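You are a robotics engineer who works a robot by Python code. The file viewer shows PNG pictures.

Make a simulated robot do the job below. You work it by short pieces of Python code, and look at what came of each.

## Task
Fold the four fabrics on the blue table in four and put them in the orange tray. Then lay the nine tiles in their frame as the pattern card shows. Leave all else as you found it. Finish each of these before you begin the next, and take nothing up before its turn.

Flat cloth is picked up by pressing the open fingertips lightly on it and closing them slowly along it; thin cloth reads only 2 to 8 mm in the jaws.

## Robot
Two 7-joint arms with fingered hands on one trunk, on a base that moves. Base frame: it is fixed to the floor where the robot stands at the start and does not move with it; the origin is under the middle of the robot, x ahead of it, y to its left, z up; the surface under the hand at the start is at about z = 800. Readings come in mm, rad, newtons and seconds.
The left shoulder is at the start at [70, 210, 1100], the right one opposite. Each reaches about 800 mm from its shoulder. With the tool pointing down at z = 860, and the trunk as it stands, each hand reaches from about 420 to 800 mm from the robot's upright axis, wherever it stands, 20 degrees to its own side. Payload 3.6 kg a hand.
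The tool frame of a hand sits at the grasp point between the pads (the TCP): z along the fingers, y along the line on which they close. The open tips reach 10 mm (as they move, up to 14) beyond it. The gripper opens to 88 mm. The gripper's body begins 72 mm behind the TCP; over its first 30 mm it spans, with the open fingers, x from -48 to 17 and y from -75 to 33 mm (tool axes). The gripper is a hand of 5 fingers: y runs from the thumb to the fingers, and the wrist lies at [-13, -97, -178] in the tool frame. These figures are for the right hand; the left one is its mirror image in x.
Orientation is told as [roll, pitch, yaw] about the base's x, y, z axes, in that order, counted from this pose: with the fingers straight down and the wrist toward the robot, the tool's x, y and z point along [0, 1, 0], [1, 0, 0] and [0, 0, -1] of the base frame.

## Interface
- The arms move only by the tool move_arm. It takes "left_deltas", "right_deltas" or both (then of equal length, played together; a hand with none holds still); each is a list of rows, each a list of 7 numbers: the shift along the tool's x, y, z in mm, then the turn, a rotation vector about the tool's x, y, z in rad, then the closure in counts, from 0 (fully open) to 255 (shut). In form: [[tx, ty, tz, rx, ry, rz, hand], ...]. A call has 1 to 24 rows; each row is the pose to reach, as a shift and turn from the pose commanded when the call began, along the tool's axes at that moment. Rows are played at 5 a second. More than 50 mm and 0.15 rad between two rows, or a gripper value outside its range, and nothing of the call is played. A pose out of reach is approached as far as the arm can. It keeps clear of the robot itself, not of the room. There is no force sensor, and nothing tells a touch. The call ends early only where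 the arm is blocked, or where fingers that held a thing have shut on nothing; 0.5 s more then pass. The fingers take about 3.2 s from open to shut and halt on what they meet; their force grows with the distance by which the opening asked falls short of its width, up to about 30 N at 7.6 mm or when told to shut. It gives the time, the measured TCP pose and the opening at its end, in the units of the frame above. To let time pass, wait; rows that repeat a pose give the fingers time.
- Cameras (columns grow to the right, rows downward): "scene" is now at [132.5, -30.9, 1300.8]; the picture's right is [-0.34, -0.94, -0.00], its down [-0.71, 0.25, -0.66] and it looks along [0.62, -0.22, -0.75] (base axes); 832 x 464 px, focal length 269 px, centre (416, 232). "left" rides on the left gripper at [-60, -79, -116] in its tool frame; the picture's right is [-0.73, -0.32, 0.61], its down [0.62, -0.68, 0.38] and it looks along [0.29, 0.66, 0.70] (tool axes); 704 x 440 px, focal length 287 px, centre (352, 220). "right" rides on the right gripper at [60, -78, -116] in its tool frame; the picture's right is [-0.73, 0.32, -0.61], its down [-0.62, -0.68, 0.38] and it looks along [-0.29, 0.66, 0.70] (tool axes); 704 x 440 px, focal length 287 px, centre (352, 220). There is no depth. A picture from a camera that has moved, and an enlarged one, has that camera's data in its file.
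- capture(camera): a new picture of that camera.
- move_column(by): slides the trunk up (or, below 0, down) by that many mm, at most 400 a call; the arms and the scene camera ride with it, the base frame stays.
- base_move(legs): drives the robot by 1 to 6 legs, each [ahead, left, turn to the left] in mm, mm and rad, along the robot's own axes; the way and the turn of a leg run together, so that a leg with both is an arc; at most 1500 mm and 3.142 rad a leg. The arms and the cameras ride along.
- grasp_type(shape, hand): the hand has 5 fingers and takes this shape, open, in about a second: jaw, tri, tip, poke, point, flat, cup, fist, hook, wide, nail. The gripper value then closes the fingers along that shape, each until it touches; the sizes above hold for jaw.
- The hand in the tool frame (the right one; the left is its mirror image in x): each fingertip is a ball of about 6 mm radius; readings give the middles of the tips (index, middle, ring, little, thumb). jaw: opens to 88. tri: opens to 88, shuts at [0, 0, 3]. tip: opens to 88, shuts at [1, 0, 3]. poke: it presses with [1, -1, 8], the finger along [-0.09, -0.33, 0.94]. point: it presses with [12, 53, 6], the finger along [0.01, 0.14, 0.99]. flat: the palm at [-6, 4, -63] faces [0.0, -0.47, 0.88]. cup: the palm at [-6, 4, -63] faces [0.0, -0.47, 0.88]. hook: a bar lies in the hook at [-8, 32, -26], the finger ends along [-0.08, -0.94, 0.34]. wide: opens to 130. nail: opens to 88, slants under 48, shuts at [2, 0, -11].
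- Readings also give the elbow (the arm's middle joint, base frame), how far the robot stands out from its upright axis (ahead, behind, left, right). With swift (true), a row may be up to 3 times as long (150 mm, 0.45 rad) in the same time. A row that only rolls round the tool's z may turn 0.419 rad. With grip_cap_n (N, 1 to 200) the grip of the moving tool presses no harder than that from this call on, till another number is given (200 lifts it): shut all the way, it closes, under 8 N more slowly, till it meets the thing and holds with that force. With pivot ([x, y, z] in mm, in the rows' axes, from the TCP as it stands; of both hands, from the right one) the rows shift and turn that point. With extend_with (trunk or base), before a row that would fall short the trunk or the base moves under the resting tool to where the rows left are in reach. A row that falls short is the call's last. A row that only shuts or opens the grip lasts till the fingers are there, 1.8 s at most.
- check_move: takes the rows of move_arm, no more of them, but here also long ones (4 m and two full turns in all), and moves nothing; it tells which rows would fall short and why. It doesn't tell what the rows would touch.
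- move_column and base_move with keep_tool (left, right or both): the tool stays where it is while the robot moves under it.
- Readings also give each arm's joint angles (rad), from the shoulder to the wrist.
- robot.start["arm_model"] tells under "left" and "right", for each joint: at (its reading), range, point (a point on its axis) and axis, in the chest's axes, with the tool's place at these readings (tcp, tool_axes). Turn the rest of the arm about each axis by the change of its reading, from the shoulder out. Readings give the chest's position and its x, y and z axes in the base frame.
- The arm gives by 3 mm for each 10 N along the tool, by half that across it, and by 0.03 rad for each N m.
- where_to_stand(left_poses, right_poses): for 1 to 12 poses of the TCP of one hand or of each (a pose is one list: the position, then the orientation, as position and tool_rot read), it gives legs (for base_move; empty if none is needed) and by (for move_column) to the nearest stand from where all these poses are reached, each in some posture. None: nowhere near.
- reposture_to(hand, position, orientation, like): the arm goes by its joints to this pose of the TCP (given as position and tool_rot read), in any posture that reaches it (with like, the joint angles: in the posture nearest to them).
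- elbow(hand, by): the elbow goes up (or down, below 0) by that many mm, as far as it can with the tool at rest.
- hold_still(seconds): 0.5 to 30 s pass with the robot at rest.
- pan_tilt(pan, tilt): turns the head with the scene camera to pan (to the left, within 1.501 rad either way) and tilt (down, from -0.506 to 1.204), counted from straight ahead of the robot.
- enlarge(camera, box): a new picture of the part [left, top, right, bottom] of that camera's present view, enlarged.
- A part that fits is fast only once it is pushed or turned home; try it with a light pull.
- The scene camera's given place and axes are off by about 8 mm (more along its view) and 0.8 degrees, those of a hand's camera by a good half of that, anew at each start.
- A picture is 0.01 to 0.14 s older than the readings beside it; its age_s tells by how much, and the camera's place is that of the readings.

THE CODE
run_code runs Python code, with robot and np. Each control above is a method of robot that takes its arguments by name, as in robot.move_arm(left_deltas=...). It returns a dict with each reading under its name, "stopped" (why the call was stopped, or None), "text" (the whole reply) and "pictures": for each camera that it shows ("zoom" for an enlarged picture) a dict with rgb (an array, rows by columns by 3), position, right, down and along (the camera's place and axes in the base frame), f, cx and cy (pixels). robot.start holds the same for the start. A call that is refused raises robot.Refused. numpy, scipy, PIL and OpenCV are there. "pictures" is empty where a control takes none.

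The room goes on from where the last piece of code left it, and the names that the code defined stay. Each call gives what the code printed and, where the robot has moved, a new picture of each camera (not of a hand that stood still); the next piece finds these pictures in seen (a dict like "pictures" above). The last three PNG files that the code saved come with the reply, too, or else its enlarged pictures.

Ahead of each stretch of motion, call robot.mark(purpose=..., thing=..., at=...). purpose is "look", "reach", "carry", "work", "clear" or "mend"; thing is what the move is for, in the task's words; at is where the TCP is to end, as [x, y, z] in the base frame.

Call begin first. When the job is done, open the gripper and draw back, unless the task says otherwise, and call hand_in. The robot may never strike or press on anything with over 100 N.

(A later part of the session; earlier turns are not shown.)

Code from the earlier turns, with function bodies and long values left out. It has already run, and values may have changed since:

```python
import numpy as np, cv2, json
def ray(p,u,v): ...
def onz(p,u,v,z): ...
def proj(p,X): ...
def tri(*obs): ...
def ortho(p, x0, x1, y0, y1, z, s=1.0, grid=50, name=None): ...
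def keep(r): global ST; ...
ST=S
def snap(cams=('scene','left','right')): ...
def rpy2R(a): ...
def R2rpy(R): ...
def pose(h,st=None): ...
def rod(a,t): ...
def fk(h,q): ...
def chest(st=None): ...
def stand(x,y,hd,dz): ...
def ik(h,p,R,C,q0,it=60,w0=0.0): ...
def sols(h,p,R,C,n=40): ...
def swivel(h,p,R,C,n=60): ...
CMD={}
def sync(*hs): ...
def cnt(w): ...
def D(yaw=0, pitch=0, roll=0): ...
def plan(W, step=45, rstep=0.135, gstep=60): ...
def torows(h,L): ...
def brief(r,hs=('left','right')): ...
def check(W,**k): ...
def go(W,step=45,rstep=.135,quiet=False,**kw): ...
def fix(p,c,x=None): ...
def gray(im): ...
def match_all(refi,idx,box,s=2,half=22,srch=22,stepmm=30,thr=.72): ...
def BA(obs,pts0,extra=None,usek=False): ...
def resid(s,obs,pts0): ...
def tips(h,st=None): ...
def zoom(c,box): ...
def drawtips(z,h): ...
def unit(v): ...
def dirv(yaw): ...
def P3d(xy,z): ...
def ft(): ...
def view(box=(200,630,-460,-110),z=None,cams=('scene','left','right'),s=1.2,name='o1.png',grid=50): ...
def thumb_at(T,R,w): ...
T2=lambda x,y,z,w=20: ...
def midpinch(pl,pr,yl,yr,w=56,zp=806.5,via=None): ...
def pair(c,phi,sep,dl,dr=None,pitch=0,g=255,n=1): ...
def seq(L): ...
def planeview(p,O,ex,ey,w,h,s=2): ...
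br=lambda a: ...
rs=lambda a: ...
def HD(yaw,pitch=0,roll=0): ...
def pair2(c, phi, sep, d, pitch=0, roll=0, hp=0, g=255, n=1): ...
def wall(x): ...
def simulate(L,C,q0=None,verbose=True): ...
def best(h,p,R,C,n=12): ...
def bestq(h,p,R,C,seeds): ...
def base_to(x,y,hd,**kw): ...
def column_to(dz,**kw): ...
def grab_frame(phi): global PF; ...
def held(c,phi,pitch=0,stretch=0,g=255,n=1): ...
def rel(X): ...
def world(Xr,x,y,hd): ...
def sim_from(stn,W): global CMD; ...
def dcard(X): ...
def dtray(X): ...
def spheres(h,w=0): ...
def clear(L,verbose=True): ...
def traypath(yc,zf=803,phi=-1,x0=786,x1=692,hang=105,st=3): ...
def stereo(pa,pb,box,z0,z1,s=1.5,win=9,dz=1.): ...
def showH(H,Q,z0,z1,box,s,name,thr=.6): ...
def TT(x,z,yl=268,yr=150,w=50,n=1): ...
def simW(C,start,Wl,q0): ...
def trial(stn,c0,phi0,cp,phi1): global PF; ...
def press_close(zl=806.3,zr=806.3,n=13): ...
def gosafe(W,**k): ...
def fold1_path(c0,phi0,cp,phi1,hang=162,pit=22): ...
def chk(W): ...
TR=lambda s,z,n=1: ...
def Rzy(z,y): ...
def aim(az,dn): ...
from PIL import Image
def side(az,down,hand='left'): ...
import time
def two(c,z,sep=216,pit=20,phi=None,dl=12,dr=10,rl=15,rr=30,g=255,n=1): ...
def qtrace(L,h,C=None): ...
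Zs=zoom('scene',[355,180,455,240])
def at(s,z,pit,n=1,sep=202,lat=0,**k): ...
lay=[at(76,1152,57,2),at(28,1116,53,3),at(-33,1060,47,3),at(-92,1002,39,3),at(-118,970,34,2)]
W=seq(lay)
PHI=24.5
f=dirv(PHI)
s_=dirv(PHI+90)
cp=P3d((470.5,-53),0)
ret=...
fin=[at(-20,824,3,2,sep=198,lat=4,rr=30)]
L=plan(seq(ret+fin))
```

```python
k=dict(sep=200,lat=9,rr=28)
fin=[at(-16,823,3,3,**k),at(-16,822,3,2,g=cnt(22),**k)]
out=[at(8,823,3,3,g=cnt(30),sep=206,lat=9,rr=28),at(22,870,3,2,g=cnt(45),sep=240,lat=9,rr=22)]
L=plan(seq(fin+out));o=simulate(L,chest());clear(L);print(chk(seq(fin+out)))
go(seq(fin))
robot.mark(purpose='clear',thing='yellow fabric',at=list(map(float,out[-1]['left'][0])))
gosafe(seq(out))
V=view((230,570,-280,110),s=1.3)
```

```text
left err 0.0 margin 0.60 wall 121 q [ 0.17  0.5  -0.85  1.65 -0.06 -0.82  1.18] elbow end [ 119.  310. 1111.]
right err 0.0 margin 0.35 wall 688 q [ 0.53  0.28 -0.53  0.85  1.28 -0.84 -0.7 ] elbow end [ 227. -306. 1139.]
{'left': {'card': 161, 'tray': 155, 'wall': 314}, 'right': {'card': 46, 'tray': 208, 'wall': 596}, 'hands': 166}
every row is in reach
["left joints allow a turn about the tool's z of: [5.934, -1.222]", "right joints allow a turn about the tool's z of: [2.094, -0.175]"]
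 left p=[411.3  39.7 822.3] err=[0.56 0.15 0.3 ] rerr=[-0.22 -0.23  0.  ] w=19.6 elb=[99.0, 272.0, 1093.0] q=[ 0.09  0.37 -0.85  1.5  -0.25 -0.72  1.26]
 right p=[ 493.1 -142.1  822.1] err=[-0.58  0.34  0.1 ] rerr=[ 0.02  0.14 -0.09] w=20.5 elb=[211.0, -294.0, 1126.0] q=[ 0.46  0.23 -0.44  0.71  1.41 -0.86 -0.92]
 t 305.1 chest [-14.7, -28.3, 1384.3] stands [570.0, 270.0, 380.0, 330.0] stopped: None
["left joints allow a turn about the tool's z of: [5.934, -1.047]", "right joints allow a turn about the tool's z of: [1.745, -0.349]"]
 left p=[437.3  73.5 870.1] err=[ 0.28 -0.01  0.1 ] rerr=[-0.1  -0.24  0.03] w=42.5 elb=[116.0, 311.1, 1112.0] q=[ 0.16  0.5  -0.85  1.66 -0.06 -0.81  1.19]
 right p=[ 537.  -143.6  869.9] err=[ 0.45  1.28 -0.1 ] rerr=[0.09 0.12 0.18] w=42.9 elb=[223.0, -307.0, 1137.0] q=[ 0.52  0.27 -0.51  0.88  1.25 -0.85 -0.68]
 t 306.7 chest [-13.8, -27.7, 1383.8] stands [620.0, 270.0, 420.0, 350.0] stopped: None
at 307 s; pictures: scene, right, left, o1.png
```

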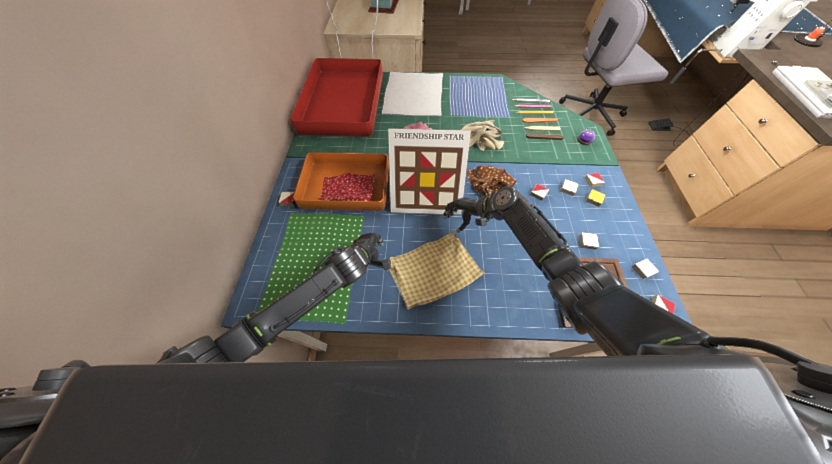

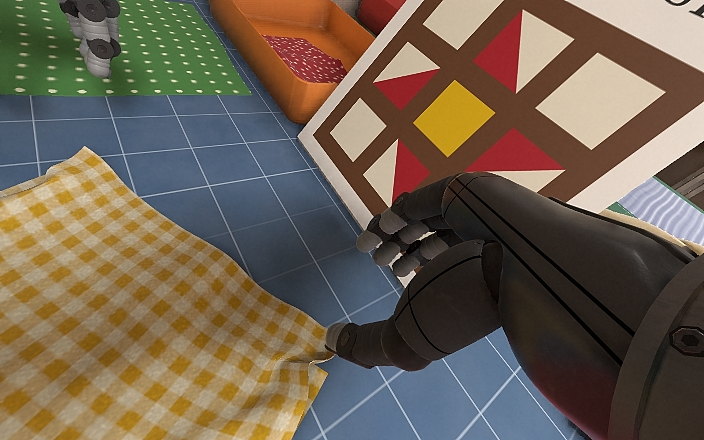

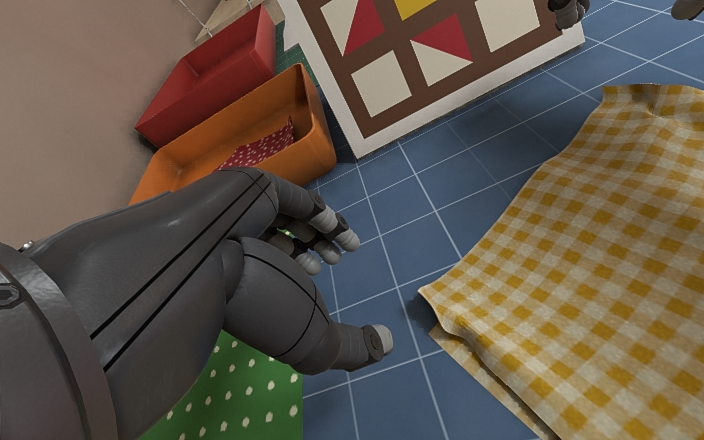

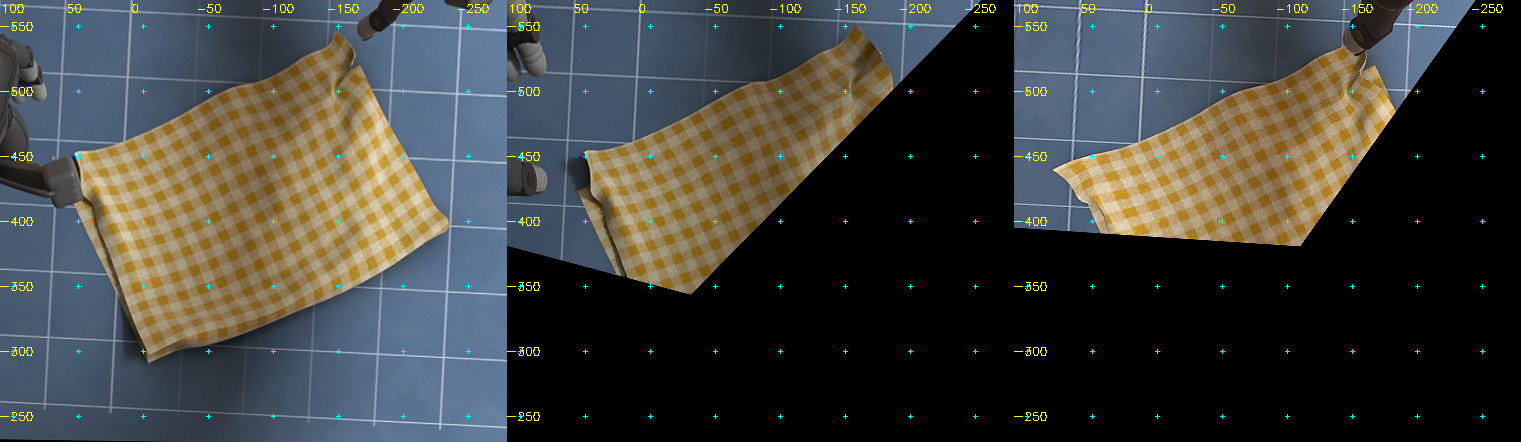

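```python
V=view((260,570,-260,80),z=806,cams=('scene',),s=2.4)
p=V['scene']
ph2=-65
def pinch_pose(pl,pr,z,w,yl=-75,yr=-47,n=1):
    return {'left':(P3d(pl,z),D(yl,0.3,-4),cnt(w),n),'right':(P3d(pr,z),D(yr,0.3,4),cnt(w),n)}
pl=np.array([449,-70.]);pr=np.array([352,-118.])
mid={'left':((450,20,880),D(-35,2,-10),cnt(50),3),'right':((420,-165,885),D(-8,2,14),cnt(50),3)}
W=seq([mid,pinch_pose(pl,pr,840,52),pinch_pose(pl,pr,808,52)])
L=plan(W);o=simulate(L,chest());clear(L);print(chk(W))
```

```text
left err 0.0 margin 0.48 wall 104 q [ 0.77  0.07 -1.56  0.7   1.78 -0.52 -1.07] elbow end [ 270.  178. 1163.]
right err 0.0 margin 0.06 wall 490 q [-0.26 -0.32 -0.19  1.46 -1.02 -0.96  1.37] elbow end [   7. -135. 1097.]
{'left': {'card': 115, 'tray': 133, 'wall': 312}, 'right': {'card': 70, 'tray': 220, 'wall': 495}, 'hands': 6}
every row is in reach
at 307 s; pictures: scene, o1.png
```

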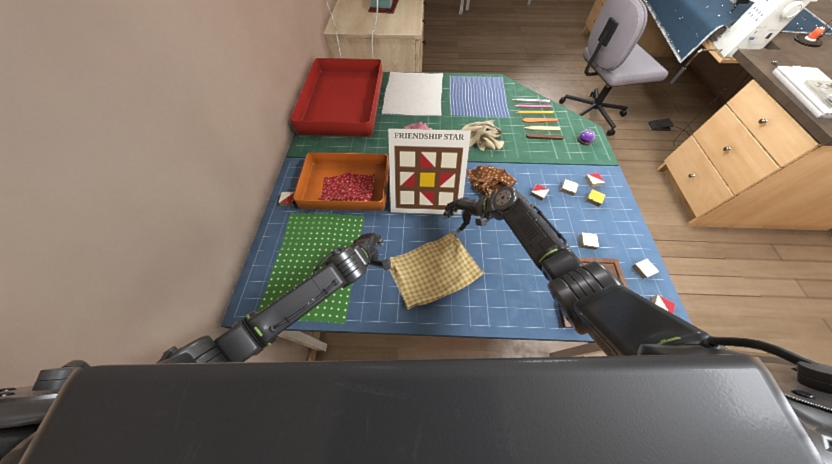

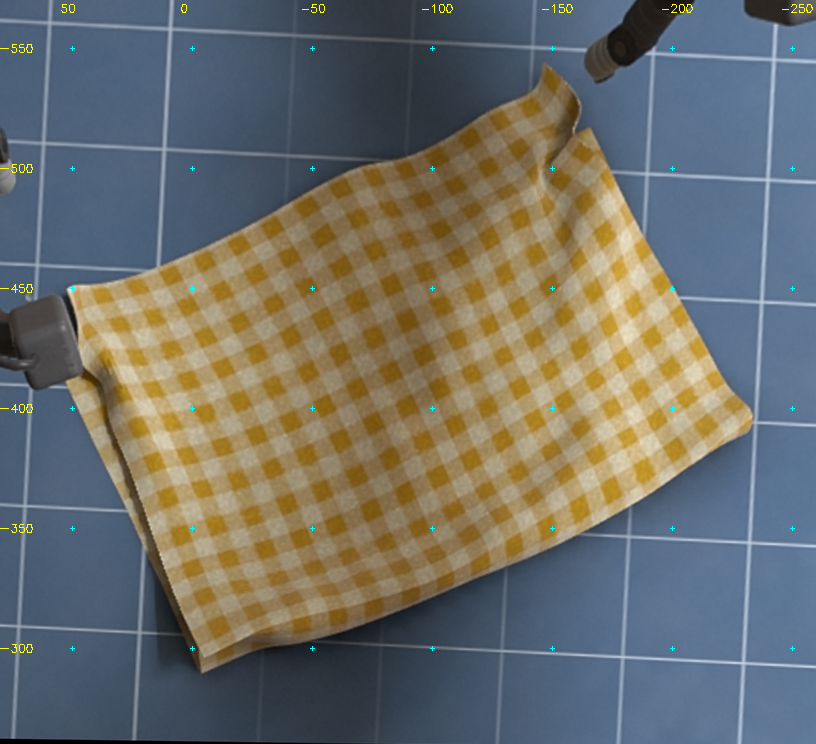

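```python
pl=np.array([449,-73.]);pr=np.array([351,-120.])
W=seq([mid,pinch_pose(pl,pr,842,54),pinch_pose(pl,pr,816,54,n=2),pinch_pose(pl,pr,807.3,54,n=2)])
L=plan(W);o=simulate(L,chest());clear(L)
robot.mark(purpose='reach',thing='yellow fabric',at=[449,-73,807])
go(W);ft()
V=view((260,570,-260,80),z=804,s=1.4)
```

```text
left err 0.0 margin 0.46 wall 104 q [ 0.77  0.06 -1.55  0.68  1.78 -0.53 -1.08] elbow end [ 269.  174. 1163.]
right err 0.0 margin 0.07 wall 493 q [-0.27 -0.31 -0.19  1.46 -1.02 -0.96  1.37] elbow end [   6. -136. 1097.]
{'left': {'card': 115, 'tray': 133, 'wall': 312}, 'right': {'card': 70, 'tray': 220, 'wall': 497}, 'hands': 7}
["left joints allow a turn about the tool's z of: [0.175, 0.0]", "right joints allow a turn about the tool's z of: [0.175, -6.283]"]
 left p=[449.6 -73.8 811. ] err=[ 0.6 -0.8  3.7] rerr=[-0.52  0.39 -0.2 ] w=54.3 elb=[265.0, 176.0, 1162.0] q=[ 0.76  0.07 -1.51  0.71  1.73 -0.53 -1.07]
 right p=[ 351.1 -120.   810.5] err=[0.1 0.  3.2] rerr=[-0.22  0.18  0.08] w=54.3 elb=[31.0, -215.0, 1079.0] q=[-0.15 -0.03 -0.54  1.46 -0.78 -1.22  1.6 ]
 t 310.5 chest [-17.2, -27.9, 1384.9] stands [530.0, 270.0, 270.0, 270.0] stopped: None
left [[-5.4, 31.9, 3.3], [9.0, 31.9, 2.9], [23.2, 33.7, 0.2], [36.5, 35.3, -10.3], [0.4, -33.8, 2.7]] z [808.5 808.  809.8 819.5 807.8]
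right [[5.3, 32.9, 4.4], [-9.2, 32.0, 3.1], [-23.3, 33.1, -0.1], [-36.5, 34.4, -10.0], [0.0, -34.5, 2.3]] z [806.8 807.  809.2 818.1 807.9]
at 310 s; pictures: scene, right, left, o1.png
```

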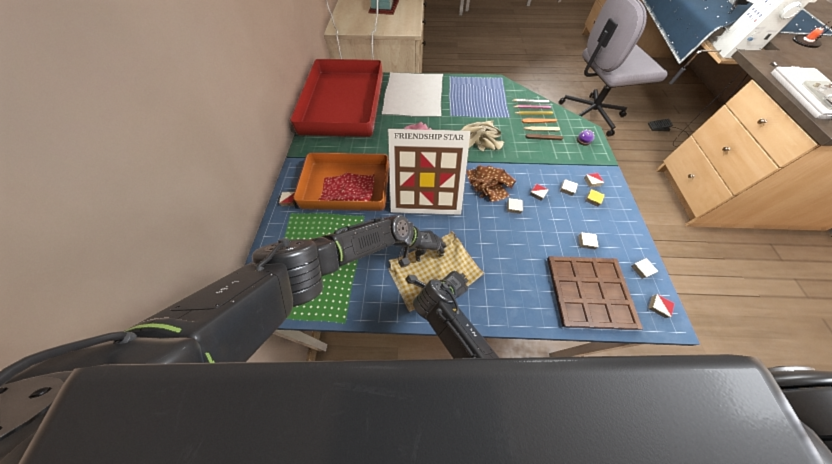

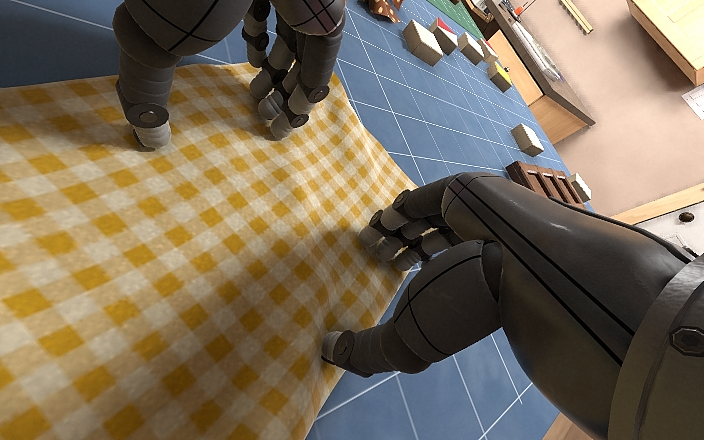

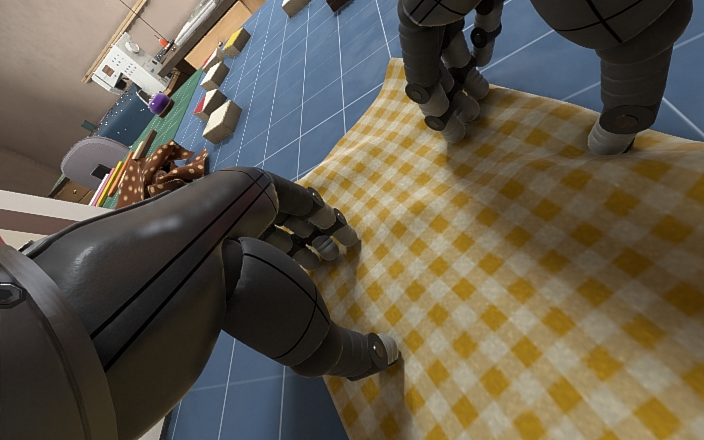

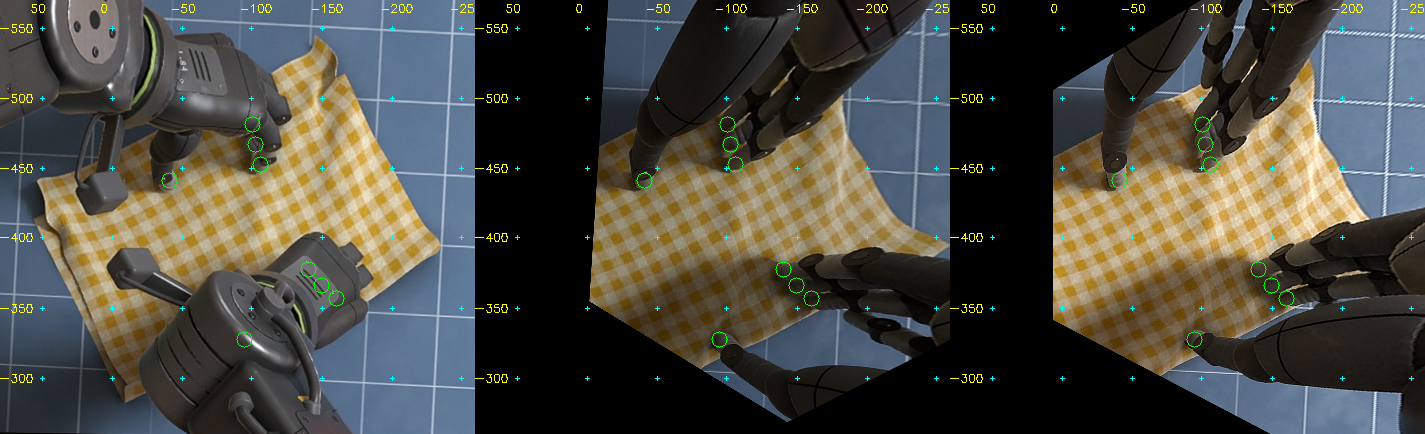

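```python
robot.mark(purpose='work',thing='yellow fabric',at=[449,-73,860])
def close2(z1=807.3,z2=808.4,w1=24):
    a=CMD['left'][0].copy();b=CMD['right'][0].copy()
    go({'left':[(P3d(a,z1),None,cnt(w1),1)],'right':[(P3d(b,z1),None,cnt(w1),1)]},quiet=True);ft()
    go({'left':[(P3d(a,z2),None,255,1),(None,None,255,1)],'right':[(P3d(b,z2),None,255,1),(None,None,255,1)]});ft()
close2()
c0=grab_frame(ph2);print(c0)
go(seq([held(P3d(c0,870),ph2,0,2,n=3)]))
Zs=zoom('scene',[370,210,510,320]);Image.fromarray(Zs['rgb']).save('a.png')
```

```text
["left joints allow a turn about the tool's z of: [0.175, 0.0]", "right joints allow a turn about the tool's z of: [0.175, -6.283]"]
left [[-4.8, 8.0, 1.6], [9.7, 9.5, 0.9], [22.8, 7.8, 1.0], [36.1, 9.2, -9.5], [-1.8, -4.1, -1.1]] z [808.3 808.1 807.1 816.8 810.7]
right [[5.3, 9.9, 3.7], [-8.7, 10.1, 1.0], [-22.8, 8.1, 0.1], [-35.5, 9.8, -10.3], [1.5, -3.7, 0.3]] z [806.6 808.3 808.1 817.6 809.6]
["left joints allow a turn about the tool's z of: [0.175, 0.0]", "right joints allow a turn about the tool's z of: [0.175, -6.283]"]
 left p=[450.4 -73.5 810.5] err=[ 1.4 -0.5  2.1] rerr=[-0.23  0.28 -0.16] w=3.4 elb=[266.0, 177.0, 1163.0] q=[ 0.76  0.07 -1.51  0.71  1.72 -0.53 -1.06]
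 right p=[ 351.1 -119.5  809.8] err=[0.1 0.5 1.4] rerr=[-0.11  0.18  0.09] w=5.2 elb=[30.0, -215.0, 1078.0] q=[-0.15 -0.03 -0.54  1.47 -0.78 -1.22  1.6 ]
 t 313.1 chest [-15.7, -28.1, 1384.6] stands [530.0, 270.0, 270.0, 270.0] stopped: None
left [[-4.8, 5.5, 3.1], [5.9, 5.8, 3.1], [24.0, 0.9, 1.1], [35.9, 2.1, -10.0], [-2.4, -5.4, 0.0]] z [807.8 807.1 807.9 818.2 810.6]
right [[5.8, 6.9, 3.3], [-8.3, 6.9, 2.1], [-22.9, 4.6, 0.1], [-34.9, 4.5, -9.9], [2.1, -4.2, 0.1]] z [807.  807.1 808.1 817.2 809.8]
[400.  -96.5 808.4]
["left joints allow a turn about the tool's z of: [0.698, 0.0]", "right joints allow a turn about the tool's z of: [0.175, -2.269]"]
 left p=[451.1 -73.3 869.7] err=[ 1.19 -0.72 -0.3 ] rerr=[ 0.    0.22 -0.17] w=0.0 elb=[292.0, 226.0, 1196.0] q=[ 0.92  0.24 -1.67  1.09  1.55 -0.51 -0.63]
 right p=[ 350.8 -119.8  869.7] err=[ 0.71  0.62 -0.3 ] rerr=[ 0.07  0.07 -0.01] w=0.0 elb=[14.0, -215.0, 1080.0] q=[-0.21 -0.03 -0.54  1.72 -0.76 -1.37  1.44]
 t 315.2 chest [-14.5, -28.1, 1384.5] stands [530.0, 270.0, 320.0, 270.0] stopped: None
at 315 s; pictures: scene, right, left, a.png
```

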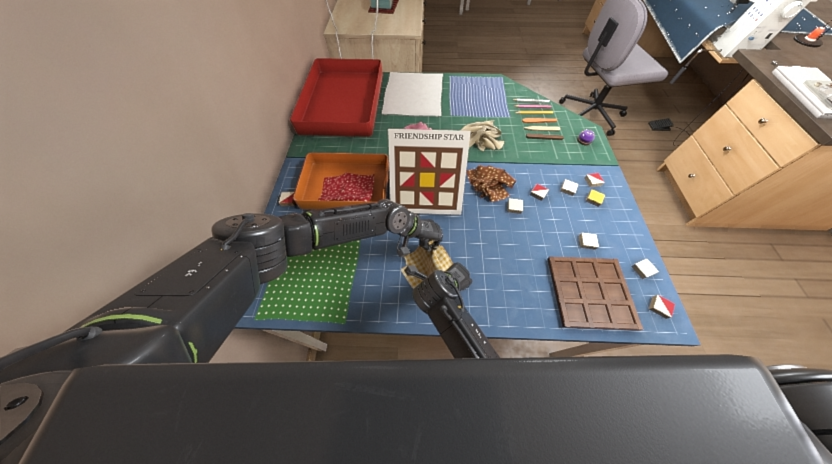

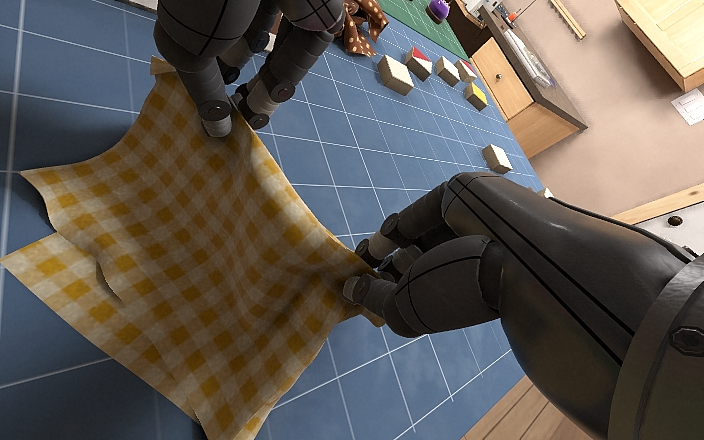

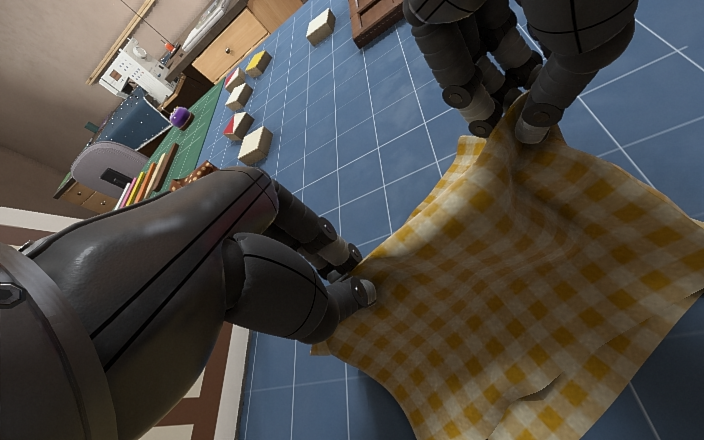

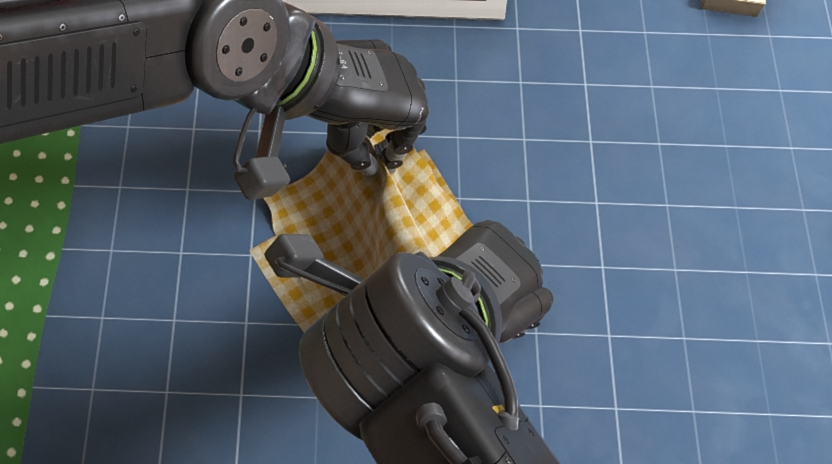

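```python
Z1=zoom('right',[110,30,290,150]);Z2=zoom('left',[280,250,440,400]);Zs=zoom('scene',[395,232,455,282])
Image.fromarray(br(Z1['rgb'])).save('a.png');Image.fromarray(br(Z2['rgb'])).save('b.png');Image.fromarray(Zs['rgb']).save('c.png')
Pr=fix(snap(['right'])['right'],'right');print(onz(Pr,0,260,802),onz(Pr,20,172,815))
```

```text
[413.64  18.96 802.  ] [451.81  10.33 815.  ]
at 320 s; pictures: a.png, b.png, c.png
```

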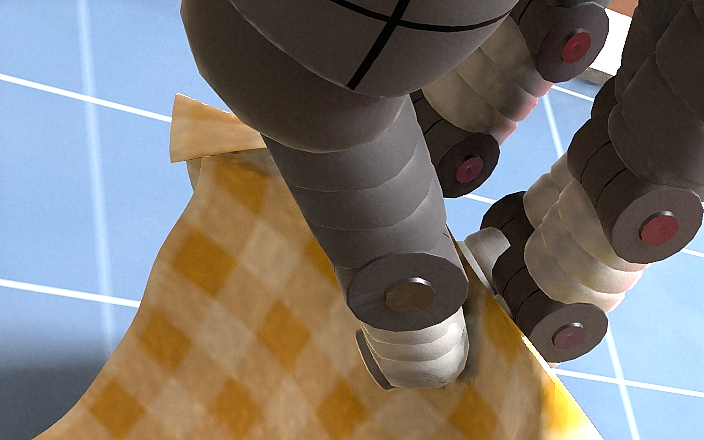

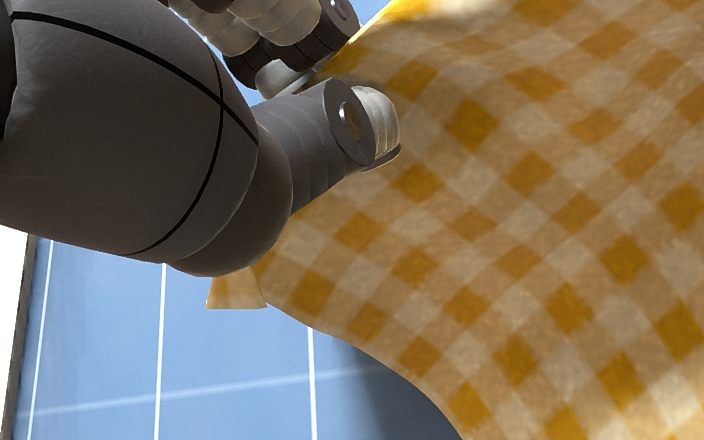

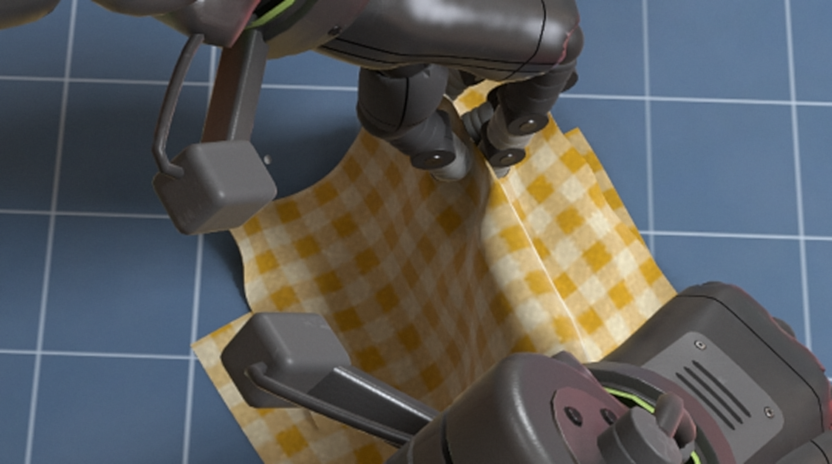

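```python
up=[held([408,-88,925],-60,3,3),held([450,-50,980],-35,14,3),held([520,0,1005],0,25,3)]
W=seq(up);L=plan(W);o=simulate(L,chest());clear(L);print(chk(W))
q0={h:o[h]['q'] for h in o}
for dz in(240,190,138):
    C=stand(-19,-28,0,dz);o=simulate({h:[L[h][-1]] for h in L},C,q0);q0={h:o[h]['q'] for h in o}
print(ST['robot x, y, heading'])
```

```text
left err 0.0 margin 0.52 wall 83 q [ 0.4   0.55 -0.96  1.83 -0.25 -0.9   1.06] elbow end [ 175.  323. 1138.]
right err 0.0 margin 0.03 wall 488 q [ 0.23  0.25 -0.69  1.76 -0.19 -0.83  0.54] elbow end [ 145. -296. 1097.]
{'left': {'card': 155, 'tray': 173, 'wall': 325}, 'right': {'card': 167, 'tray': 216, 'wall': 478}, 'hands': 5}
every row is in reach
left err 0.0 margin 0.40 wall 97 q [ 0.45  0.58 -0.94  1.95 -0.15 -1.01  1.  ] elbow end [ 188.  332. 1104.]
right err 0.0 margin 0.44 wall 534 q [ 0.27  0.27 -0.68  1.88 -0.13 -0.97  0.5 ] elbow end [ 158. -300. 1057.]
left err 0.0 margin 0.27 wall 92 q [ 0.52  0.6  -0.91  2.06 -0.04 -1.14  0.94] elbow end [ 204.  337. 1067.]
right err 0.0 margin 0.29 wall 534 q [ 0.34  0.26 -0.67  1.99 -0.06 -1.13  0.46] elbow end [ 178. -300. 1015.]
left err 0.0 margin 0.14 wall 91 q [ 0.61  0.6  -0.88  2.14  0.07 -1.27  0.9 ] elbow end [ 224.  338. 1031.]
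right err 0.0 margin 0.13 wall 534 q [ 0.43  0.24 -0.64  2.07  0.   -1.29  0.43] elbow end [ 202. -294.  974.]
[-19.1, -28.4, 0.003]
at 323 s; pictures: scene
```

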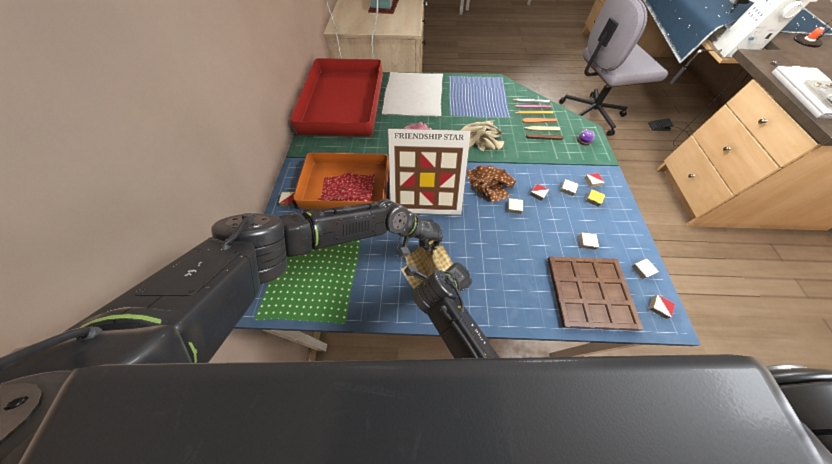

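```python
up=[held([420,-82,918],-56,3,3),held([480,-48,975],-32,16,3),held([575,0,1005],-3,32,3)]
W=seq(up);L=plan(W);o=simulate(L,chest());clear(L);print(chk(W))
robot.mark(purpose='carry',thing='yellow fabric',at=[700,260,840])
go(W)
column_to(138,keep_tool='both');print(ST['left_elbow'],pose('left')[0],pose('right')[0])
P=snap(['left','right'])
```

```text
left err 0.0 margin 0.72 wall 94 q [ 0.4   0.43 -0.82  1.6  -0.32 -0.63  0.95] elbow end [ 183.  291. 1126.]
right err 0.0 margin 0.03 wall 492 q [ 0.34  0.22 -0.73  1.56 -0.39 -0.7   0.74] elbow end [ 176. -284. 1106.]
{'left': {'card': 126, 'tray': 148, 'wall': 320}, 'right': {'card': 123, 'tray': 197, 'wall': 480}, 'hands': 6}
every row is in reach
["left joints allow a turn about the tool's z of: [0.524, -1.396]", "right joints allow a turn about the tool's z of: [0.524, -4.712]", 'stopped in row 10 (left hand): the arm was blocked; the commanded pose is now the measured one']
STOP in call 0
 left p=[530.1  18.  987. ] err=[-47.32 -37.79 -17.69] rerr=[ 10.15 -10.28  17.68] w=0.0 elb=[214.0, 329.0, 1167.0] q=[ 0.59  0.58 -1.1   1.66  0.24 -0.56  0.64]
 right p=[490.3 -81.2 985.7] err=[-82.28 -25.41 -19.61] rerr=[11.17 -4.71 18.3 ] w=0.0 elb=[118.0, -272.0, 1084.0] q=[ 0.14  0.17 -0.71  1.8  -0.56 -1.12  0.91]
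 t 329.3 chest [-14.6, -27.5, 1383.7] stands [580.0, 270.0, 430.0, 310.0] stopped: stopped in row 10 (left hand): the arm was blocked; the commanded pose is now the measured one
Traceback (most recent call last):
  File "code126", line 4, in <module>
    go(W)
    ~~^^^
  File "code10", line 43, in go
    print('STOP in call',i);brief(r,hs);sync(*hs);raise RuntimeError('stopped')
                                                  ^^^^^^^^^^^^^^^^^^^^^^^^^^^^^
RuntimeError: stopped
at 329 s; pictures: scene, right, left
```

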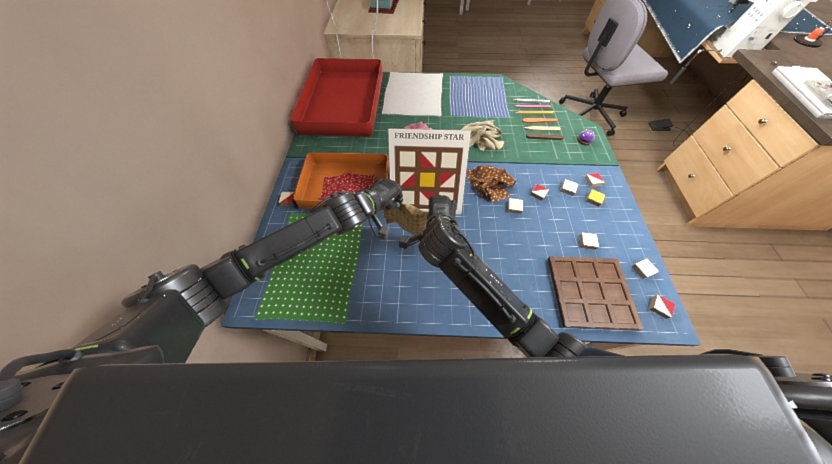

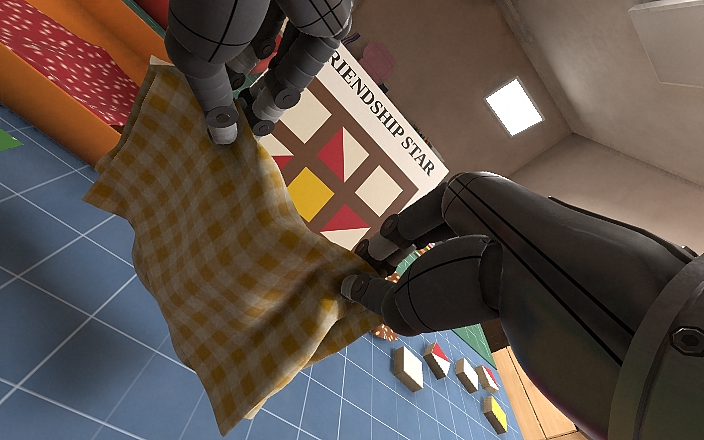

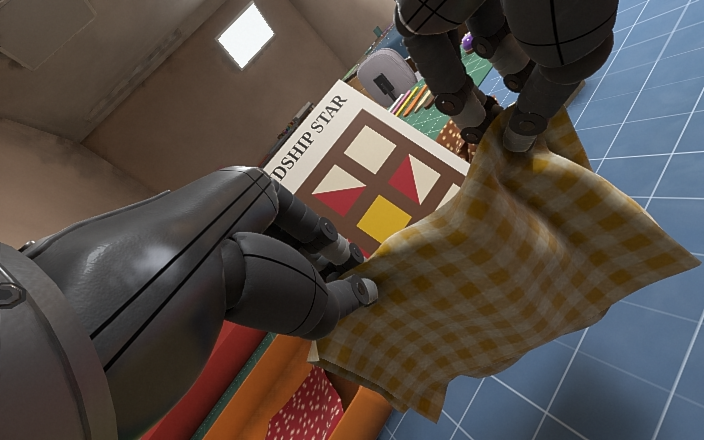

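```python
def closest(a,b):
    (p,R),(p2,R2)=a,b;sa=spheres('left',0);sb=spheres('right',0);A=sa[:,:3]@R.T+p;B=sb[:,:3]@R2.T+p2
    d=np.linalg.norm(A[:,None]-B[None],axis=2)-sa[:,3,None]-sb[None,:,3];i,j=np.unravel_index(d.argmin(),d.shape);return round(d.min(),1),sa[i],sb[j]
print(closest(pose('left'),pose('right')))
Zs=zoom('scene',[345,170,475,270]);Image.fromarray(Zs['rgb']).save('a.png')
print(ST['text'])
```

```text
(np.float64(6.5), array([ -60.,  -78., -116.,   20.]), array([  60.,  -78., -116.,   20.]))
t: 329.3
left_position: [530.1, 18.0, 987.0]
left_tool_rot: [0.01, -0.368, -0.597]
left_width: 0.0
left_shape: jaw
left_fingertips: [[-6.3, 6.1, 4.5], [8.7, 3.5, 4.0], [22.2, -2.1, 0.2], [36.0, -0.3, -9.7], [-2.8, -5.9, 2.1]]
left_joint angles: [0.593, 0.581, -1.103, 1.656, 0.239, -0.555, 0.642]
left_elbow: [214.0, 329.0, 1167.0]
right_position: [490.3, -81.2, 985.7]
right_tool_rot: [-0.042, -0.363, -0.056]
right_width: 0.0
right_shape: jaw
right_fingertips: [[5.0, 8.2, 5.2], [-6.2, 5.3, 3.0], [-22.1, -4.4, -0.6], [-36.5, 1.4, -9.8], [3.2, -3.1, 1.7]]
right_joint angles: [0.141, 0.175, -0.714, 1.796, -0.555, -1.121, 0.906]
right_elbow: [118.0, -272.0, 1084.0]
left joints allow a turn about the tool's z of: [0.524, -1.396]
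right joints allow a turn about the tool's z of: [0.524, -4.712]
trunk travel left (down, up): [-920.0, 20.0]
robot x, y, heading: [-19.0, -28.4, 0.003]
stands out: [580.0, 270.0, 430.0, 310.0]
chest position: [-14.6, -27.5, 1383.7]
chest axes: [[1.0, 0.0016, -0.002], [-0.0016, 1.0, -0.0005], [0.002, 0.0005, 1.0]]
head pan, tilt: [-0.002, 1.052]
stopped in row 10 (left hand): the arm was blocked; the commanded pose is now the measured one
at 333 s; pictures: a.png
```

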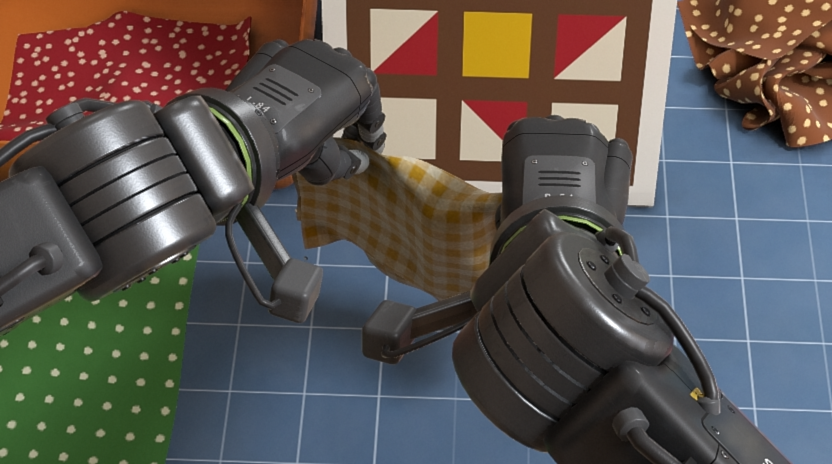

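```python
PF={h:(PF[h][0]*107/np.linalg.norm(PF['left'][0]-PF['right'][0]),rod([1,0,0],np.radians(-3 if h=='left' else 3))@PF[h][1]) for h in PF}
up=[held([575,0,1005],-3,32,0,n=6)]
W=seq(up);L=plan(W);o=simulate(L,chest());clear(L);print(closest(L['left'][-1][:2],L['right'][-1][:2]))
robot.mark(purpose='carry',thing='yellow fabric',at=[700,260,840])
go(W)
column_to(138,keep_tool='both');print(ST['left_elbow'],pose('left')[0],pose('right')[0])
```

```text
left err 0.0 margin 0.81 wall 103 q [ 0.37  0.41 -0.76  1.6  -0.26 -0.57  0.89] elbow end [ 177.  288. 1121.]
right err 0.0 margin 0.37 wall 507 q [ 0.37  0.27 -0.78  1.56 -0.36 -0.66  0.81] elbow end [ 183. -297. 1111.]
{'left': {'card': 125, 'tray': 148, 'wall': 317}, 'right': {'card': 122, 'tray': 195, 'wall': 481}, 'hands': 8}
(np.float64(17.4), array([ -60.,  -78., -116.,   20.]), array([  60.,  -78., -116.,   20.]))
["left joints allow a turn about the tool's z of: [5.585, -0.873]", "right joints allow a turn about the tool's z of: [0.698, -5.76]"]
 left p=[ 577.9   53.  1004. ] err=[ 0.59 -0.45 -0.69] rerr=[0.08 0.05 0.07] w=0.0 elb=[174.0, 286.0, 1121.0] q=[ 0.36  0.41 -0.75  1.6  -0.26 -0.57  0.87]
 right p=[ 573.2  -54.8 1004.7] err=[ 0.51 -1.35 -0.61] rerr=[ 0.22 -0.24  0.4 ] w=0.0 elb=[182.0, -300.0, 1111.0] q=[ 0.38  0.27 -0.79  1.57 -0.37 -0.68  0.83]
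 t 334.9 chest [-14.1, -27.7, 1383.9] stands [620.0, 270.0, 390.0, 350.0] stopped: None
chest [-13.9, -27.8, 1239.9] None
[219.0, 319.0, 1020.0] [ 578.    53.1 1005.1] [ 573.4  -54.6 1004.9]
at 338 s; pictures: scene, right, left
```

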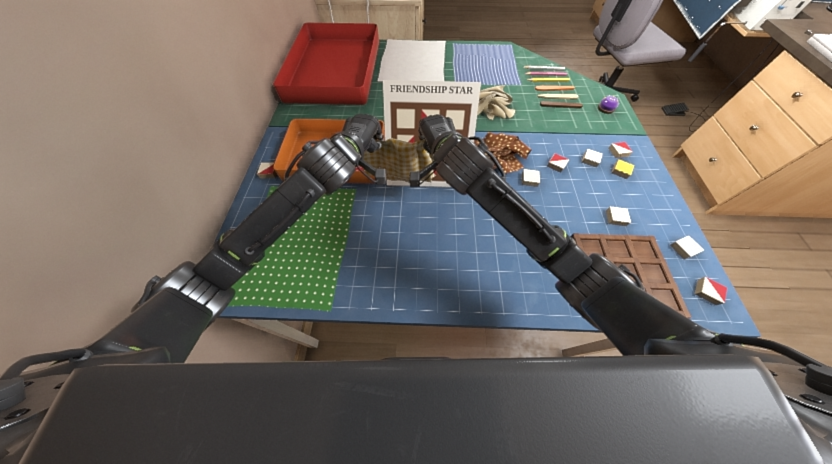

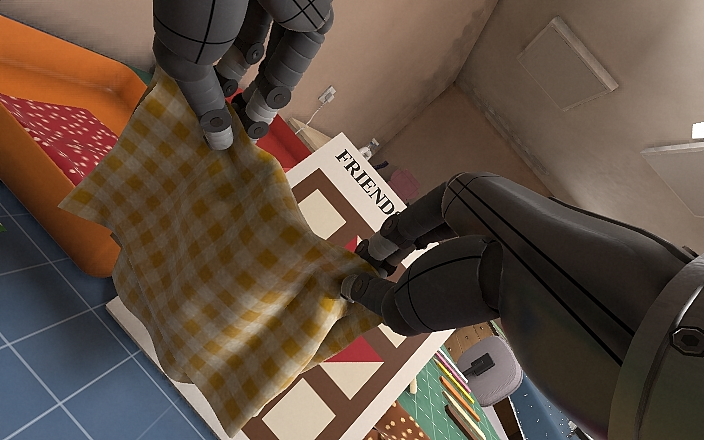

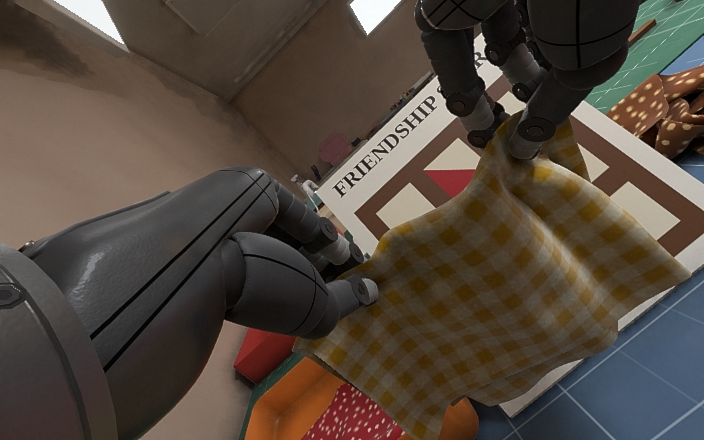

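```python
P=snap(['left','right']);Pl=fix(P['left'],'left');Pr=fix(P['right'],'right')
print(tri((Pl,691,280),(Pr,229,437)),tri((Pl,420,440),(Pr,57,207)),tri((Pl,610,347),(Pr,188,385)))
Z1=zoom('right',[40,120,360,440]);Z2=zoom('left',[380,120,704,440])
Image.fromarray(br(Z1['rgb'])).save('a.png');Image.fromarray(br(Z2['rgb'])).save('b.png')
def rideq(x,y,hd):
    bx,by,h=ST['robot x, y, heading'];Rz=rod([0,0,1],np.radians(hd)-h)
    return {k:(Rz@(CMD[k][0]-[bx,by,0])+[x,y,0],Rz@CMD[k][1]) for k in CMD}, Rz@(np.array(ST['left_elbow'])-[bx,by,0])+[x,y,0]
def trial(st,W,dz=138):
    old=dict(CMD);new,el=rideq(*st);CMD.update(new)
    try:
        L=plan(W);o=simulate(L,stand(st[0],st[1],np.radians(st[2]),dz),verbose=False);c=clear(L,False)
    finally: CMD.update(old)
    print(st,'elbow wall %.0f'%(wall(el[0])-el[1]-68),[(h,round(o[h]['err']),round(float(o[h]['margin']),2),round(o[h]['wall'])) for h in o],c)
for st in((30,42,8),(30,20,8),(30,0,10),(30,-10,14),(30,20,4),(30,30,0)):
    trial(st,seq(traypath(205,zf=815,st=0)))
```

```text
(array([545.97, -67.74, 900.17]), [0.7, 0.7]) (array([574.88,  95.37, 896.56]), [4.2, 4.2]) (array([590.8 , -36.58, 840.94]), [4.5, 4.5])
(30, 42, 8) elbow wall 7 [('left', 0, 0.61, -15), ('right', 0, 0.3, 325)] {'left': {'card': 170, 'tray': 16, 'wall': 114}, 'right': {'card': 36, 'tray': 21, 'wall': 288}, 'hands': 17}
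(30, 20, 8) elbow wall 29 [('left', 0, 0.57, -5), ('right', 0, 0.22, 325)] {'left': {'card': 167, 'tray': 16, 'wall': 114}, 'right': {'card': 36, 'tray': 21, 'wall': 288}, 'hands': 17}
(30, 0, 10) elbow wall 43 [('left', 0, 0.03, 8), ('right', 0, 0.21, 325)] {'left': {'card': 169, 'tray': 16, 'wall': 114}, 'right': {'card': 36, 'tray': 21, 'wall': 288}, 'hands': 17}
(30, -10, 14) elbow wall 42 [('left', 24, 0.03, 21), ('right', 0, 0.31, 325)] {'left': {'card': 170, 'tray': 16, 'wall': 114}, 'right': {'card': 36, 'tray': 21, 'wall': 288}, 'hands': 16}
(30, 20, 4) elbow wall 42 [('left', 0, 0.57, -13), ('right', 14, 0.03, 326)] {'left': {'card': 141, 'tray': 16, 'wall': 114}, 'right': {'card': 36, 'tray': 21, 'wall': 288}, 'hands': 17}
(30, 30, 0) elbow wall 47 [('left', 0, 0.53, -25), ('right', 56, 0.03, 326)] {'left': {'card': 115, 'tray': 16, 'wall': 114}, 'right': {'card': 36, 'tray': 21, 'wall': 288}, 'hands': 17}
at 339 s; pictures: a.png, b.png
```

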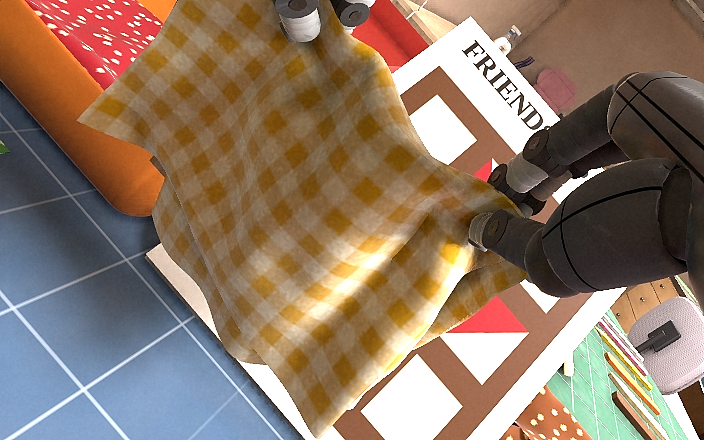

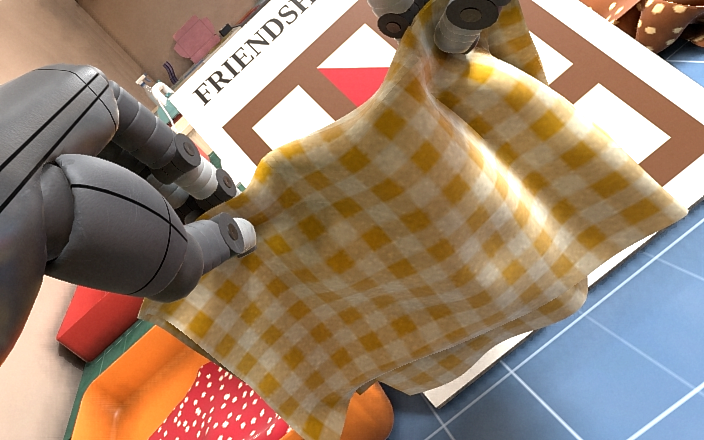

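```python
Z1=zoom('right',[50,190,210,400]);Z2=zoom('left',[430,320,630,440])
Image.fromarray(np.clip(Z1['rgb']*2.2,0,255).astype(np.uint8)).save('a.png');Image.fromarray(np.clip(Z2['rgb']*2.2,0,255).astype(np.uint8)).save('b.png')
Zs=zoom('scene',[350,115,450,195]);Image.fromarray(br(Zs['rgb'])).save('c.png')
```

```text
at 339 s; pictures: a.png, b.png, c.png
```

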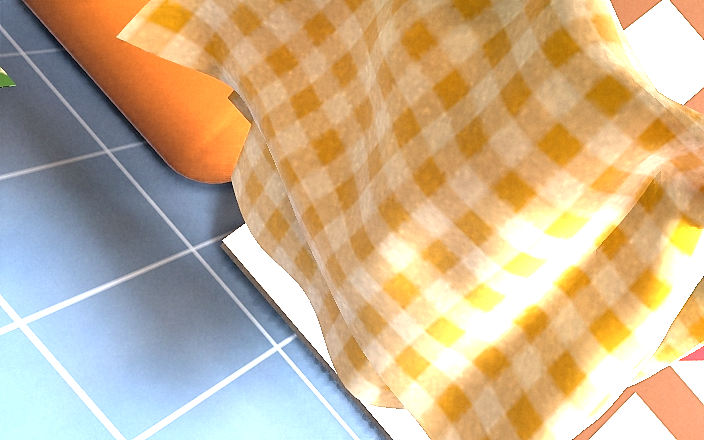

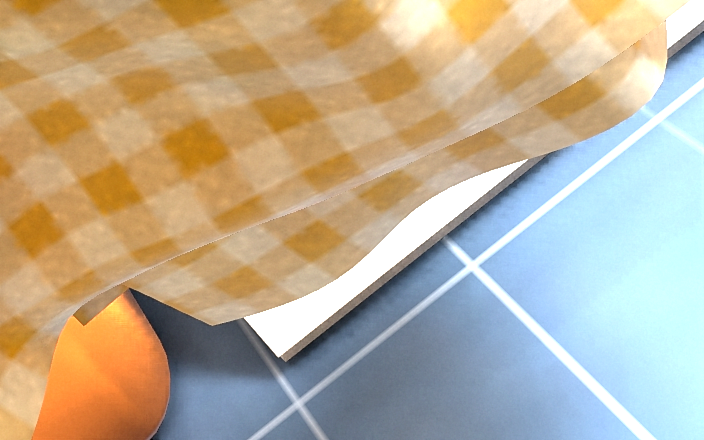

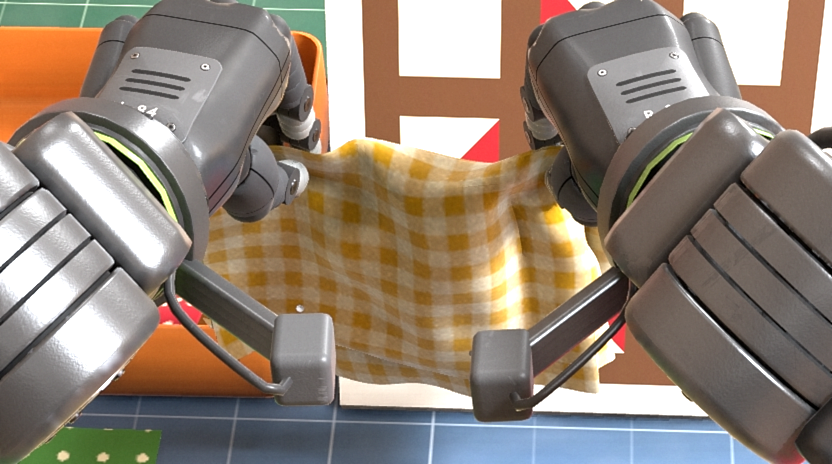

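```python
print(tri((Z2,213,324),(Z1,231,178)),tri((Z2,86,325),(Z1,228,95)))
for st in((30,20,10),(30,10,10),(35,10,9)):
  for zf in(815,):
    trial(st,seq(traypath(200,zf=zf,st=0,hang=115,x0=784)))
    trial(st,seq(traypath(200,zf=zf,st=0,hang=115,x0=784,phi=3)))
```

```text
(array([583.39,  51.14, 874.23]), [0.3, 0.3]) (array([577.69,  65.5 , 900.68]), [0.0, 0.0])
(30, 20, 10) elbow wall 23 [('left', 0, 0.56, 0), ('right', 0, 0.33, 330)] {'left': {'card': 168, 'tray': 16, 'wall': 119}, 'right': {'card': 32, 'tray': 21, 'wall': 293}, 'hands': 17}
(30, 20, 10) elbow wall 23 [('left', 0, 0.58, 8), ('right', 0, 0.34, 338)] {'left': {'card': 159, 'tray': 13, 'wall': 128}, 'right': {'card': 27, 'tray': 25, 'wall': 302}, 'hands': 17}
(30, 10, 10) elbow wall 33 [('left', 0, 0.57, 5), ('right', 0, 0.3, 330)] {'left': {'card': 168, 'tray': 16, 'wall': 119}, 'right': {'card': 32, 'tray': 21, 'wall': 293}, 'hands': 17}
(30, 10, 10) elbow wall 33 [('left', 0, 0.54, 12), ('right', 0, 0.31, 338)] {'left': {'card': 159, 'tray': 13, 'wall': 128}, 'right': {'card': 27, 'tray': 25, 'wall': 302}, 'hands': 17}
(35, 10, 9) elbow wall 36 [('left', 0, 0.57, 0), ('right', 0, 0.28, 330)] {'left': {'card': 166, 'tray': 16, 'wall': 119}, 'right': {'card': 32, 'tray': 21, 'wall': 293}, 'hands': 17}
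(35, 10, 9) elbow wall 36 [('left', 0, 0.54, 8), ('right', 0, 0.29, 338)] {'left': {'card': 159, 'tray': 13, 'wall': 128}, 'right': {'card': 27, 'tray': 25, 'wall': 302}, 'hands': 17}
at 339 s; pictures: none, as the robot has not moved
```

```python
r=keep(robot.elbow(hand='left',by=-35));print(r['left_elbow'],r['stopped'])
base_to(30,20,9);print(ST['left_elbow'],pose('left')[0],pose('right')[0])
tp=traypath(203,zf=815,st=0,hang=115,x0=784)
L=plan(seq(tp));o=simulate(L,chest());clear(L);print(chk(seq(tp)));print([t['left'][0].round().tolist() for t in tp])
V=view((600,880,50,400),z=812,cams=('scene',),s=2)
```

```text
[202.0, 286.0, 990.0] None
base [31.2, 19.7, 0.16] stands [620.0, 270.0, 390.0, 360.0] None
[199.0, 365.0, 990.0] [ 606.8  192.7 1004. ] [ 618.9   85.3 1003.9]
left err 0.0 margin 0.53 wall 22 q [ 0.98  0.29 -1.07  0.73  1.1  -0.64 -0.03] elbow end [ 313.  344. 1081.]
right err 0.0 margin 0.28 wall 327 q [ 0.87 -0.11 -0.74  0.69  0.23 -0.77  0.55] elbow end [ 368.  -85. 1058.]
{'left': {'card': 170, 'tray': 16, 'wall': 116}, 'right': {'card': 35, 'tray': 21, 'wall': 290}, 'hands': 17}
every row is in reach
[[680.0, 256.0, 1015.0], [772.0, 256.0, 985.0], [784.0, 256.0, 942.0], [778.0, 256.0, 924.0], [752.0, 256.0, 906.0], [722.0, 256.0, 869.0], [692.0, 256.0, 832.0]]
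at 342 s; pictures: scene, right, left, o1.png
```

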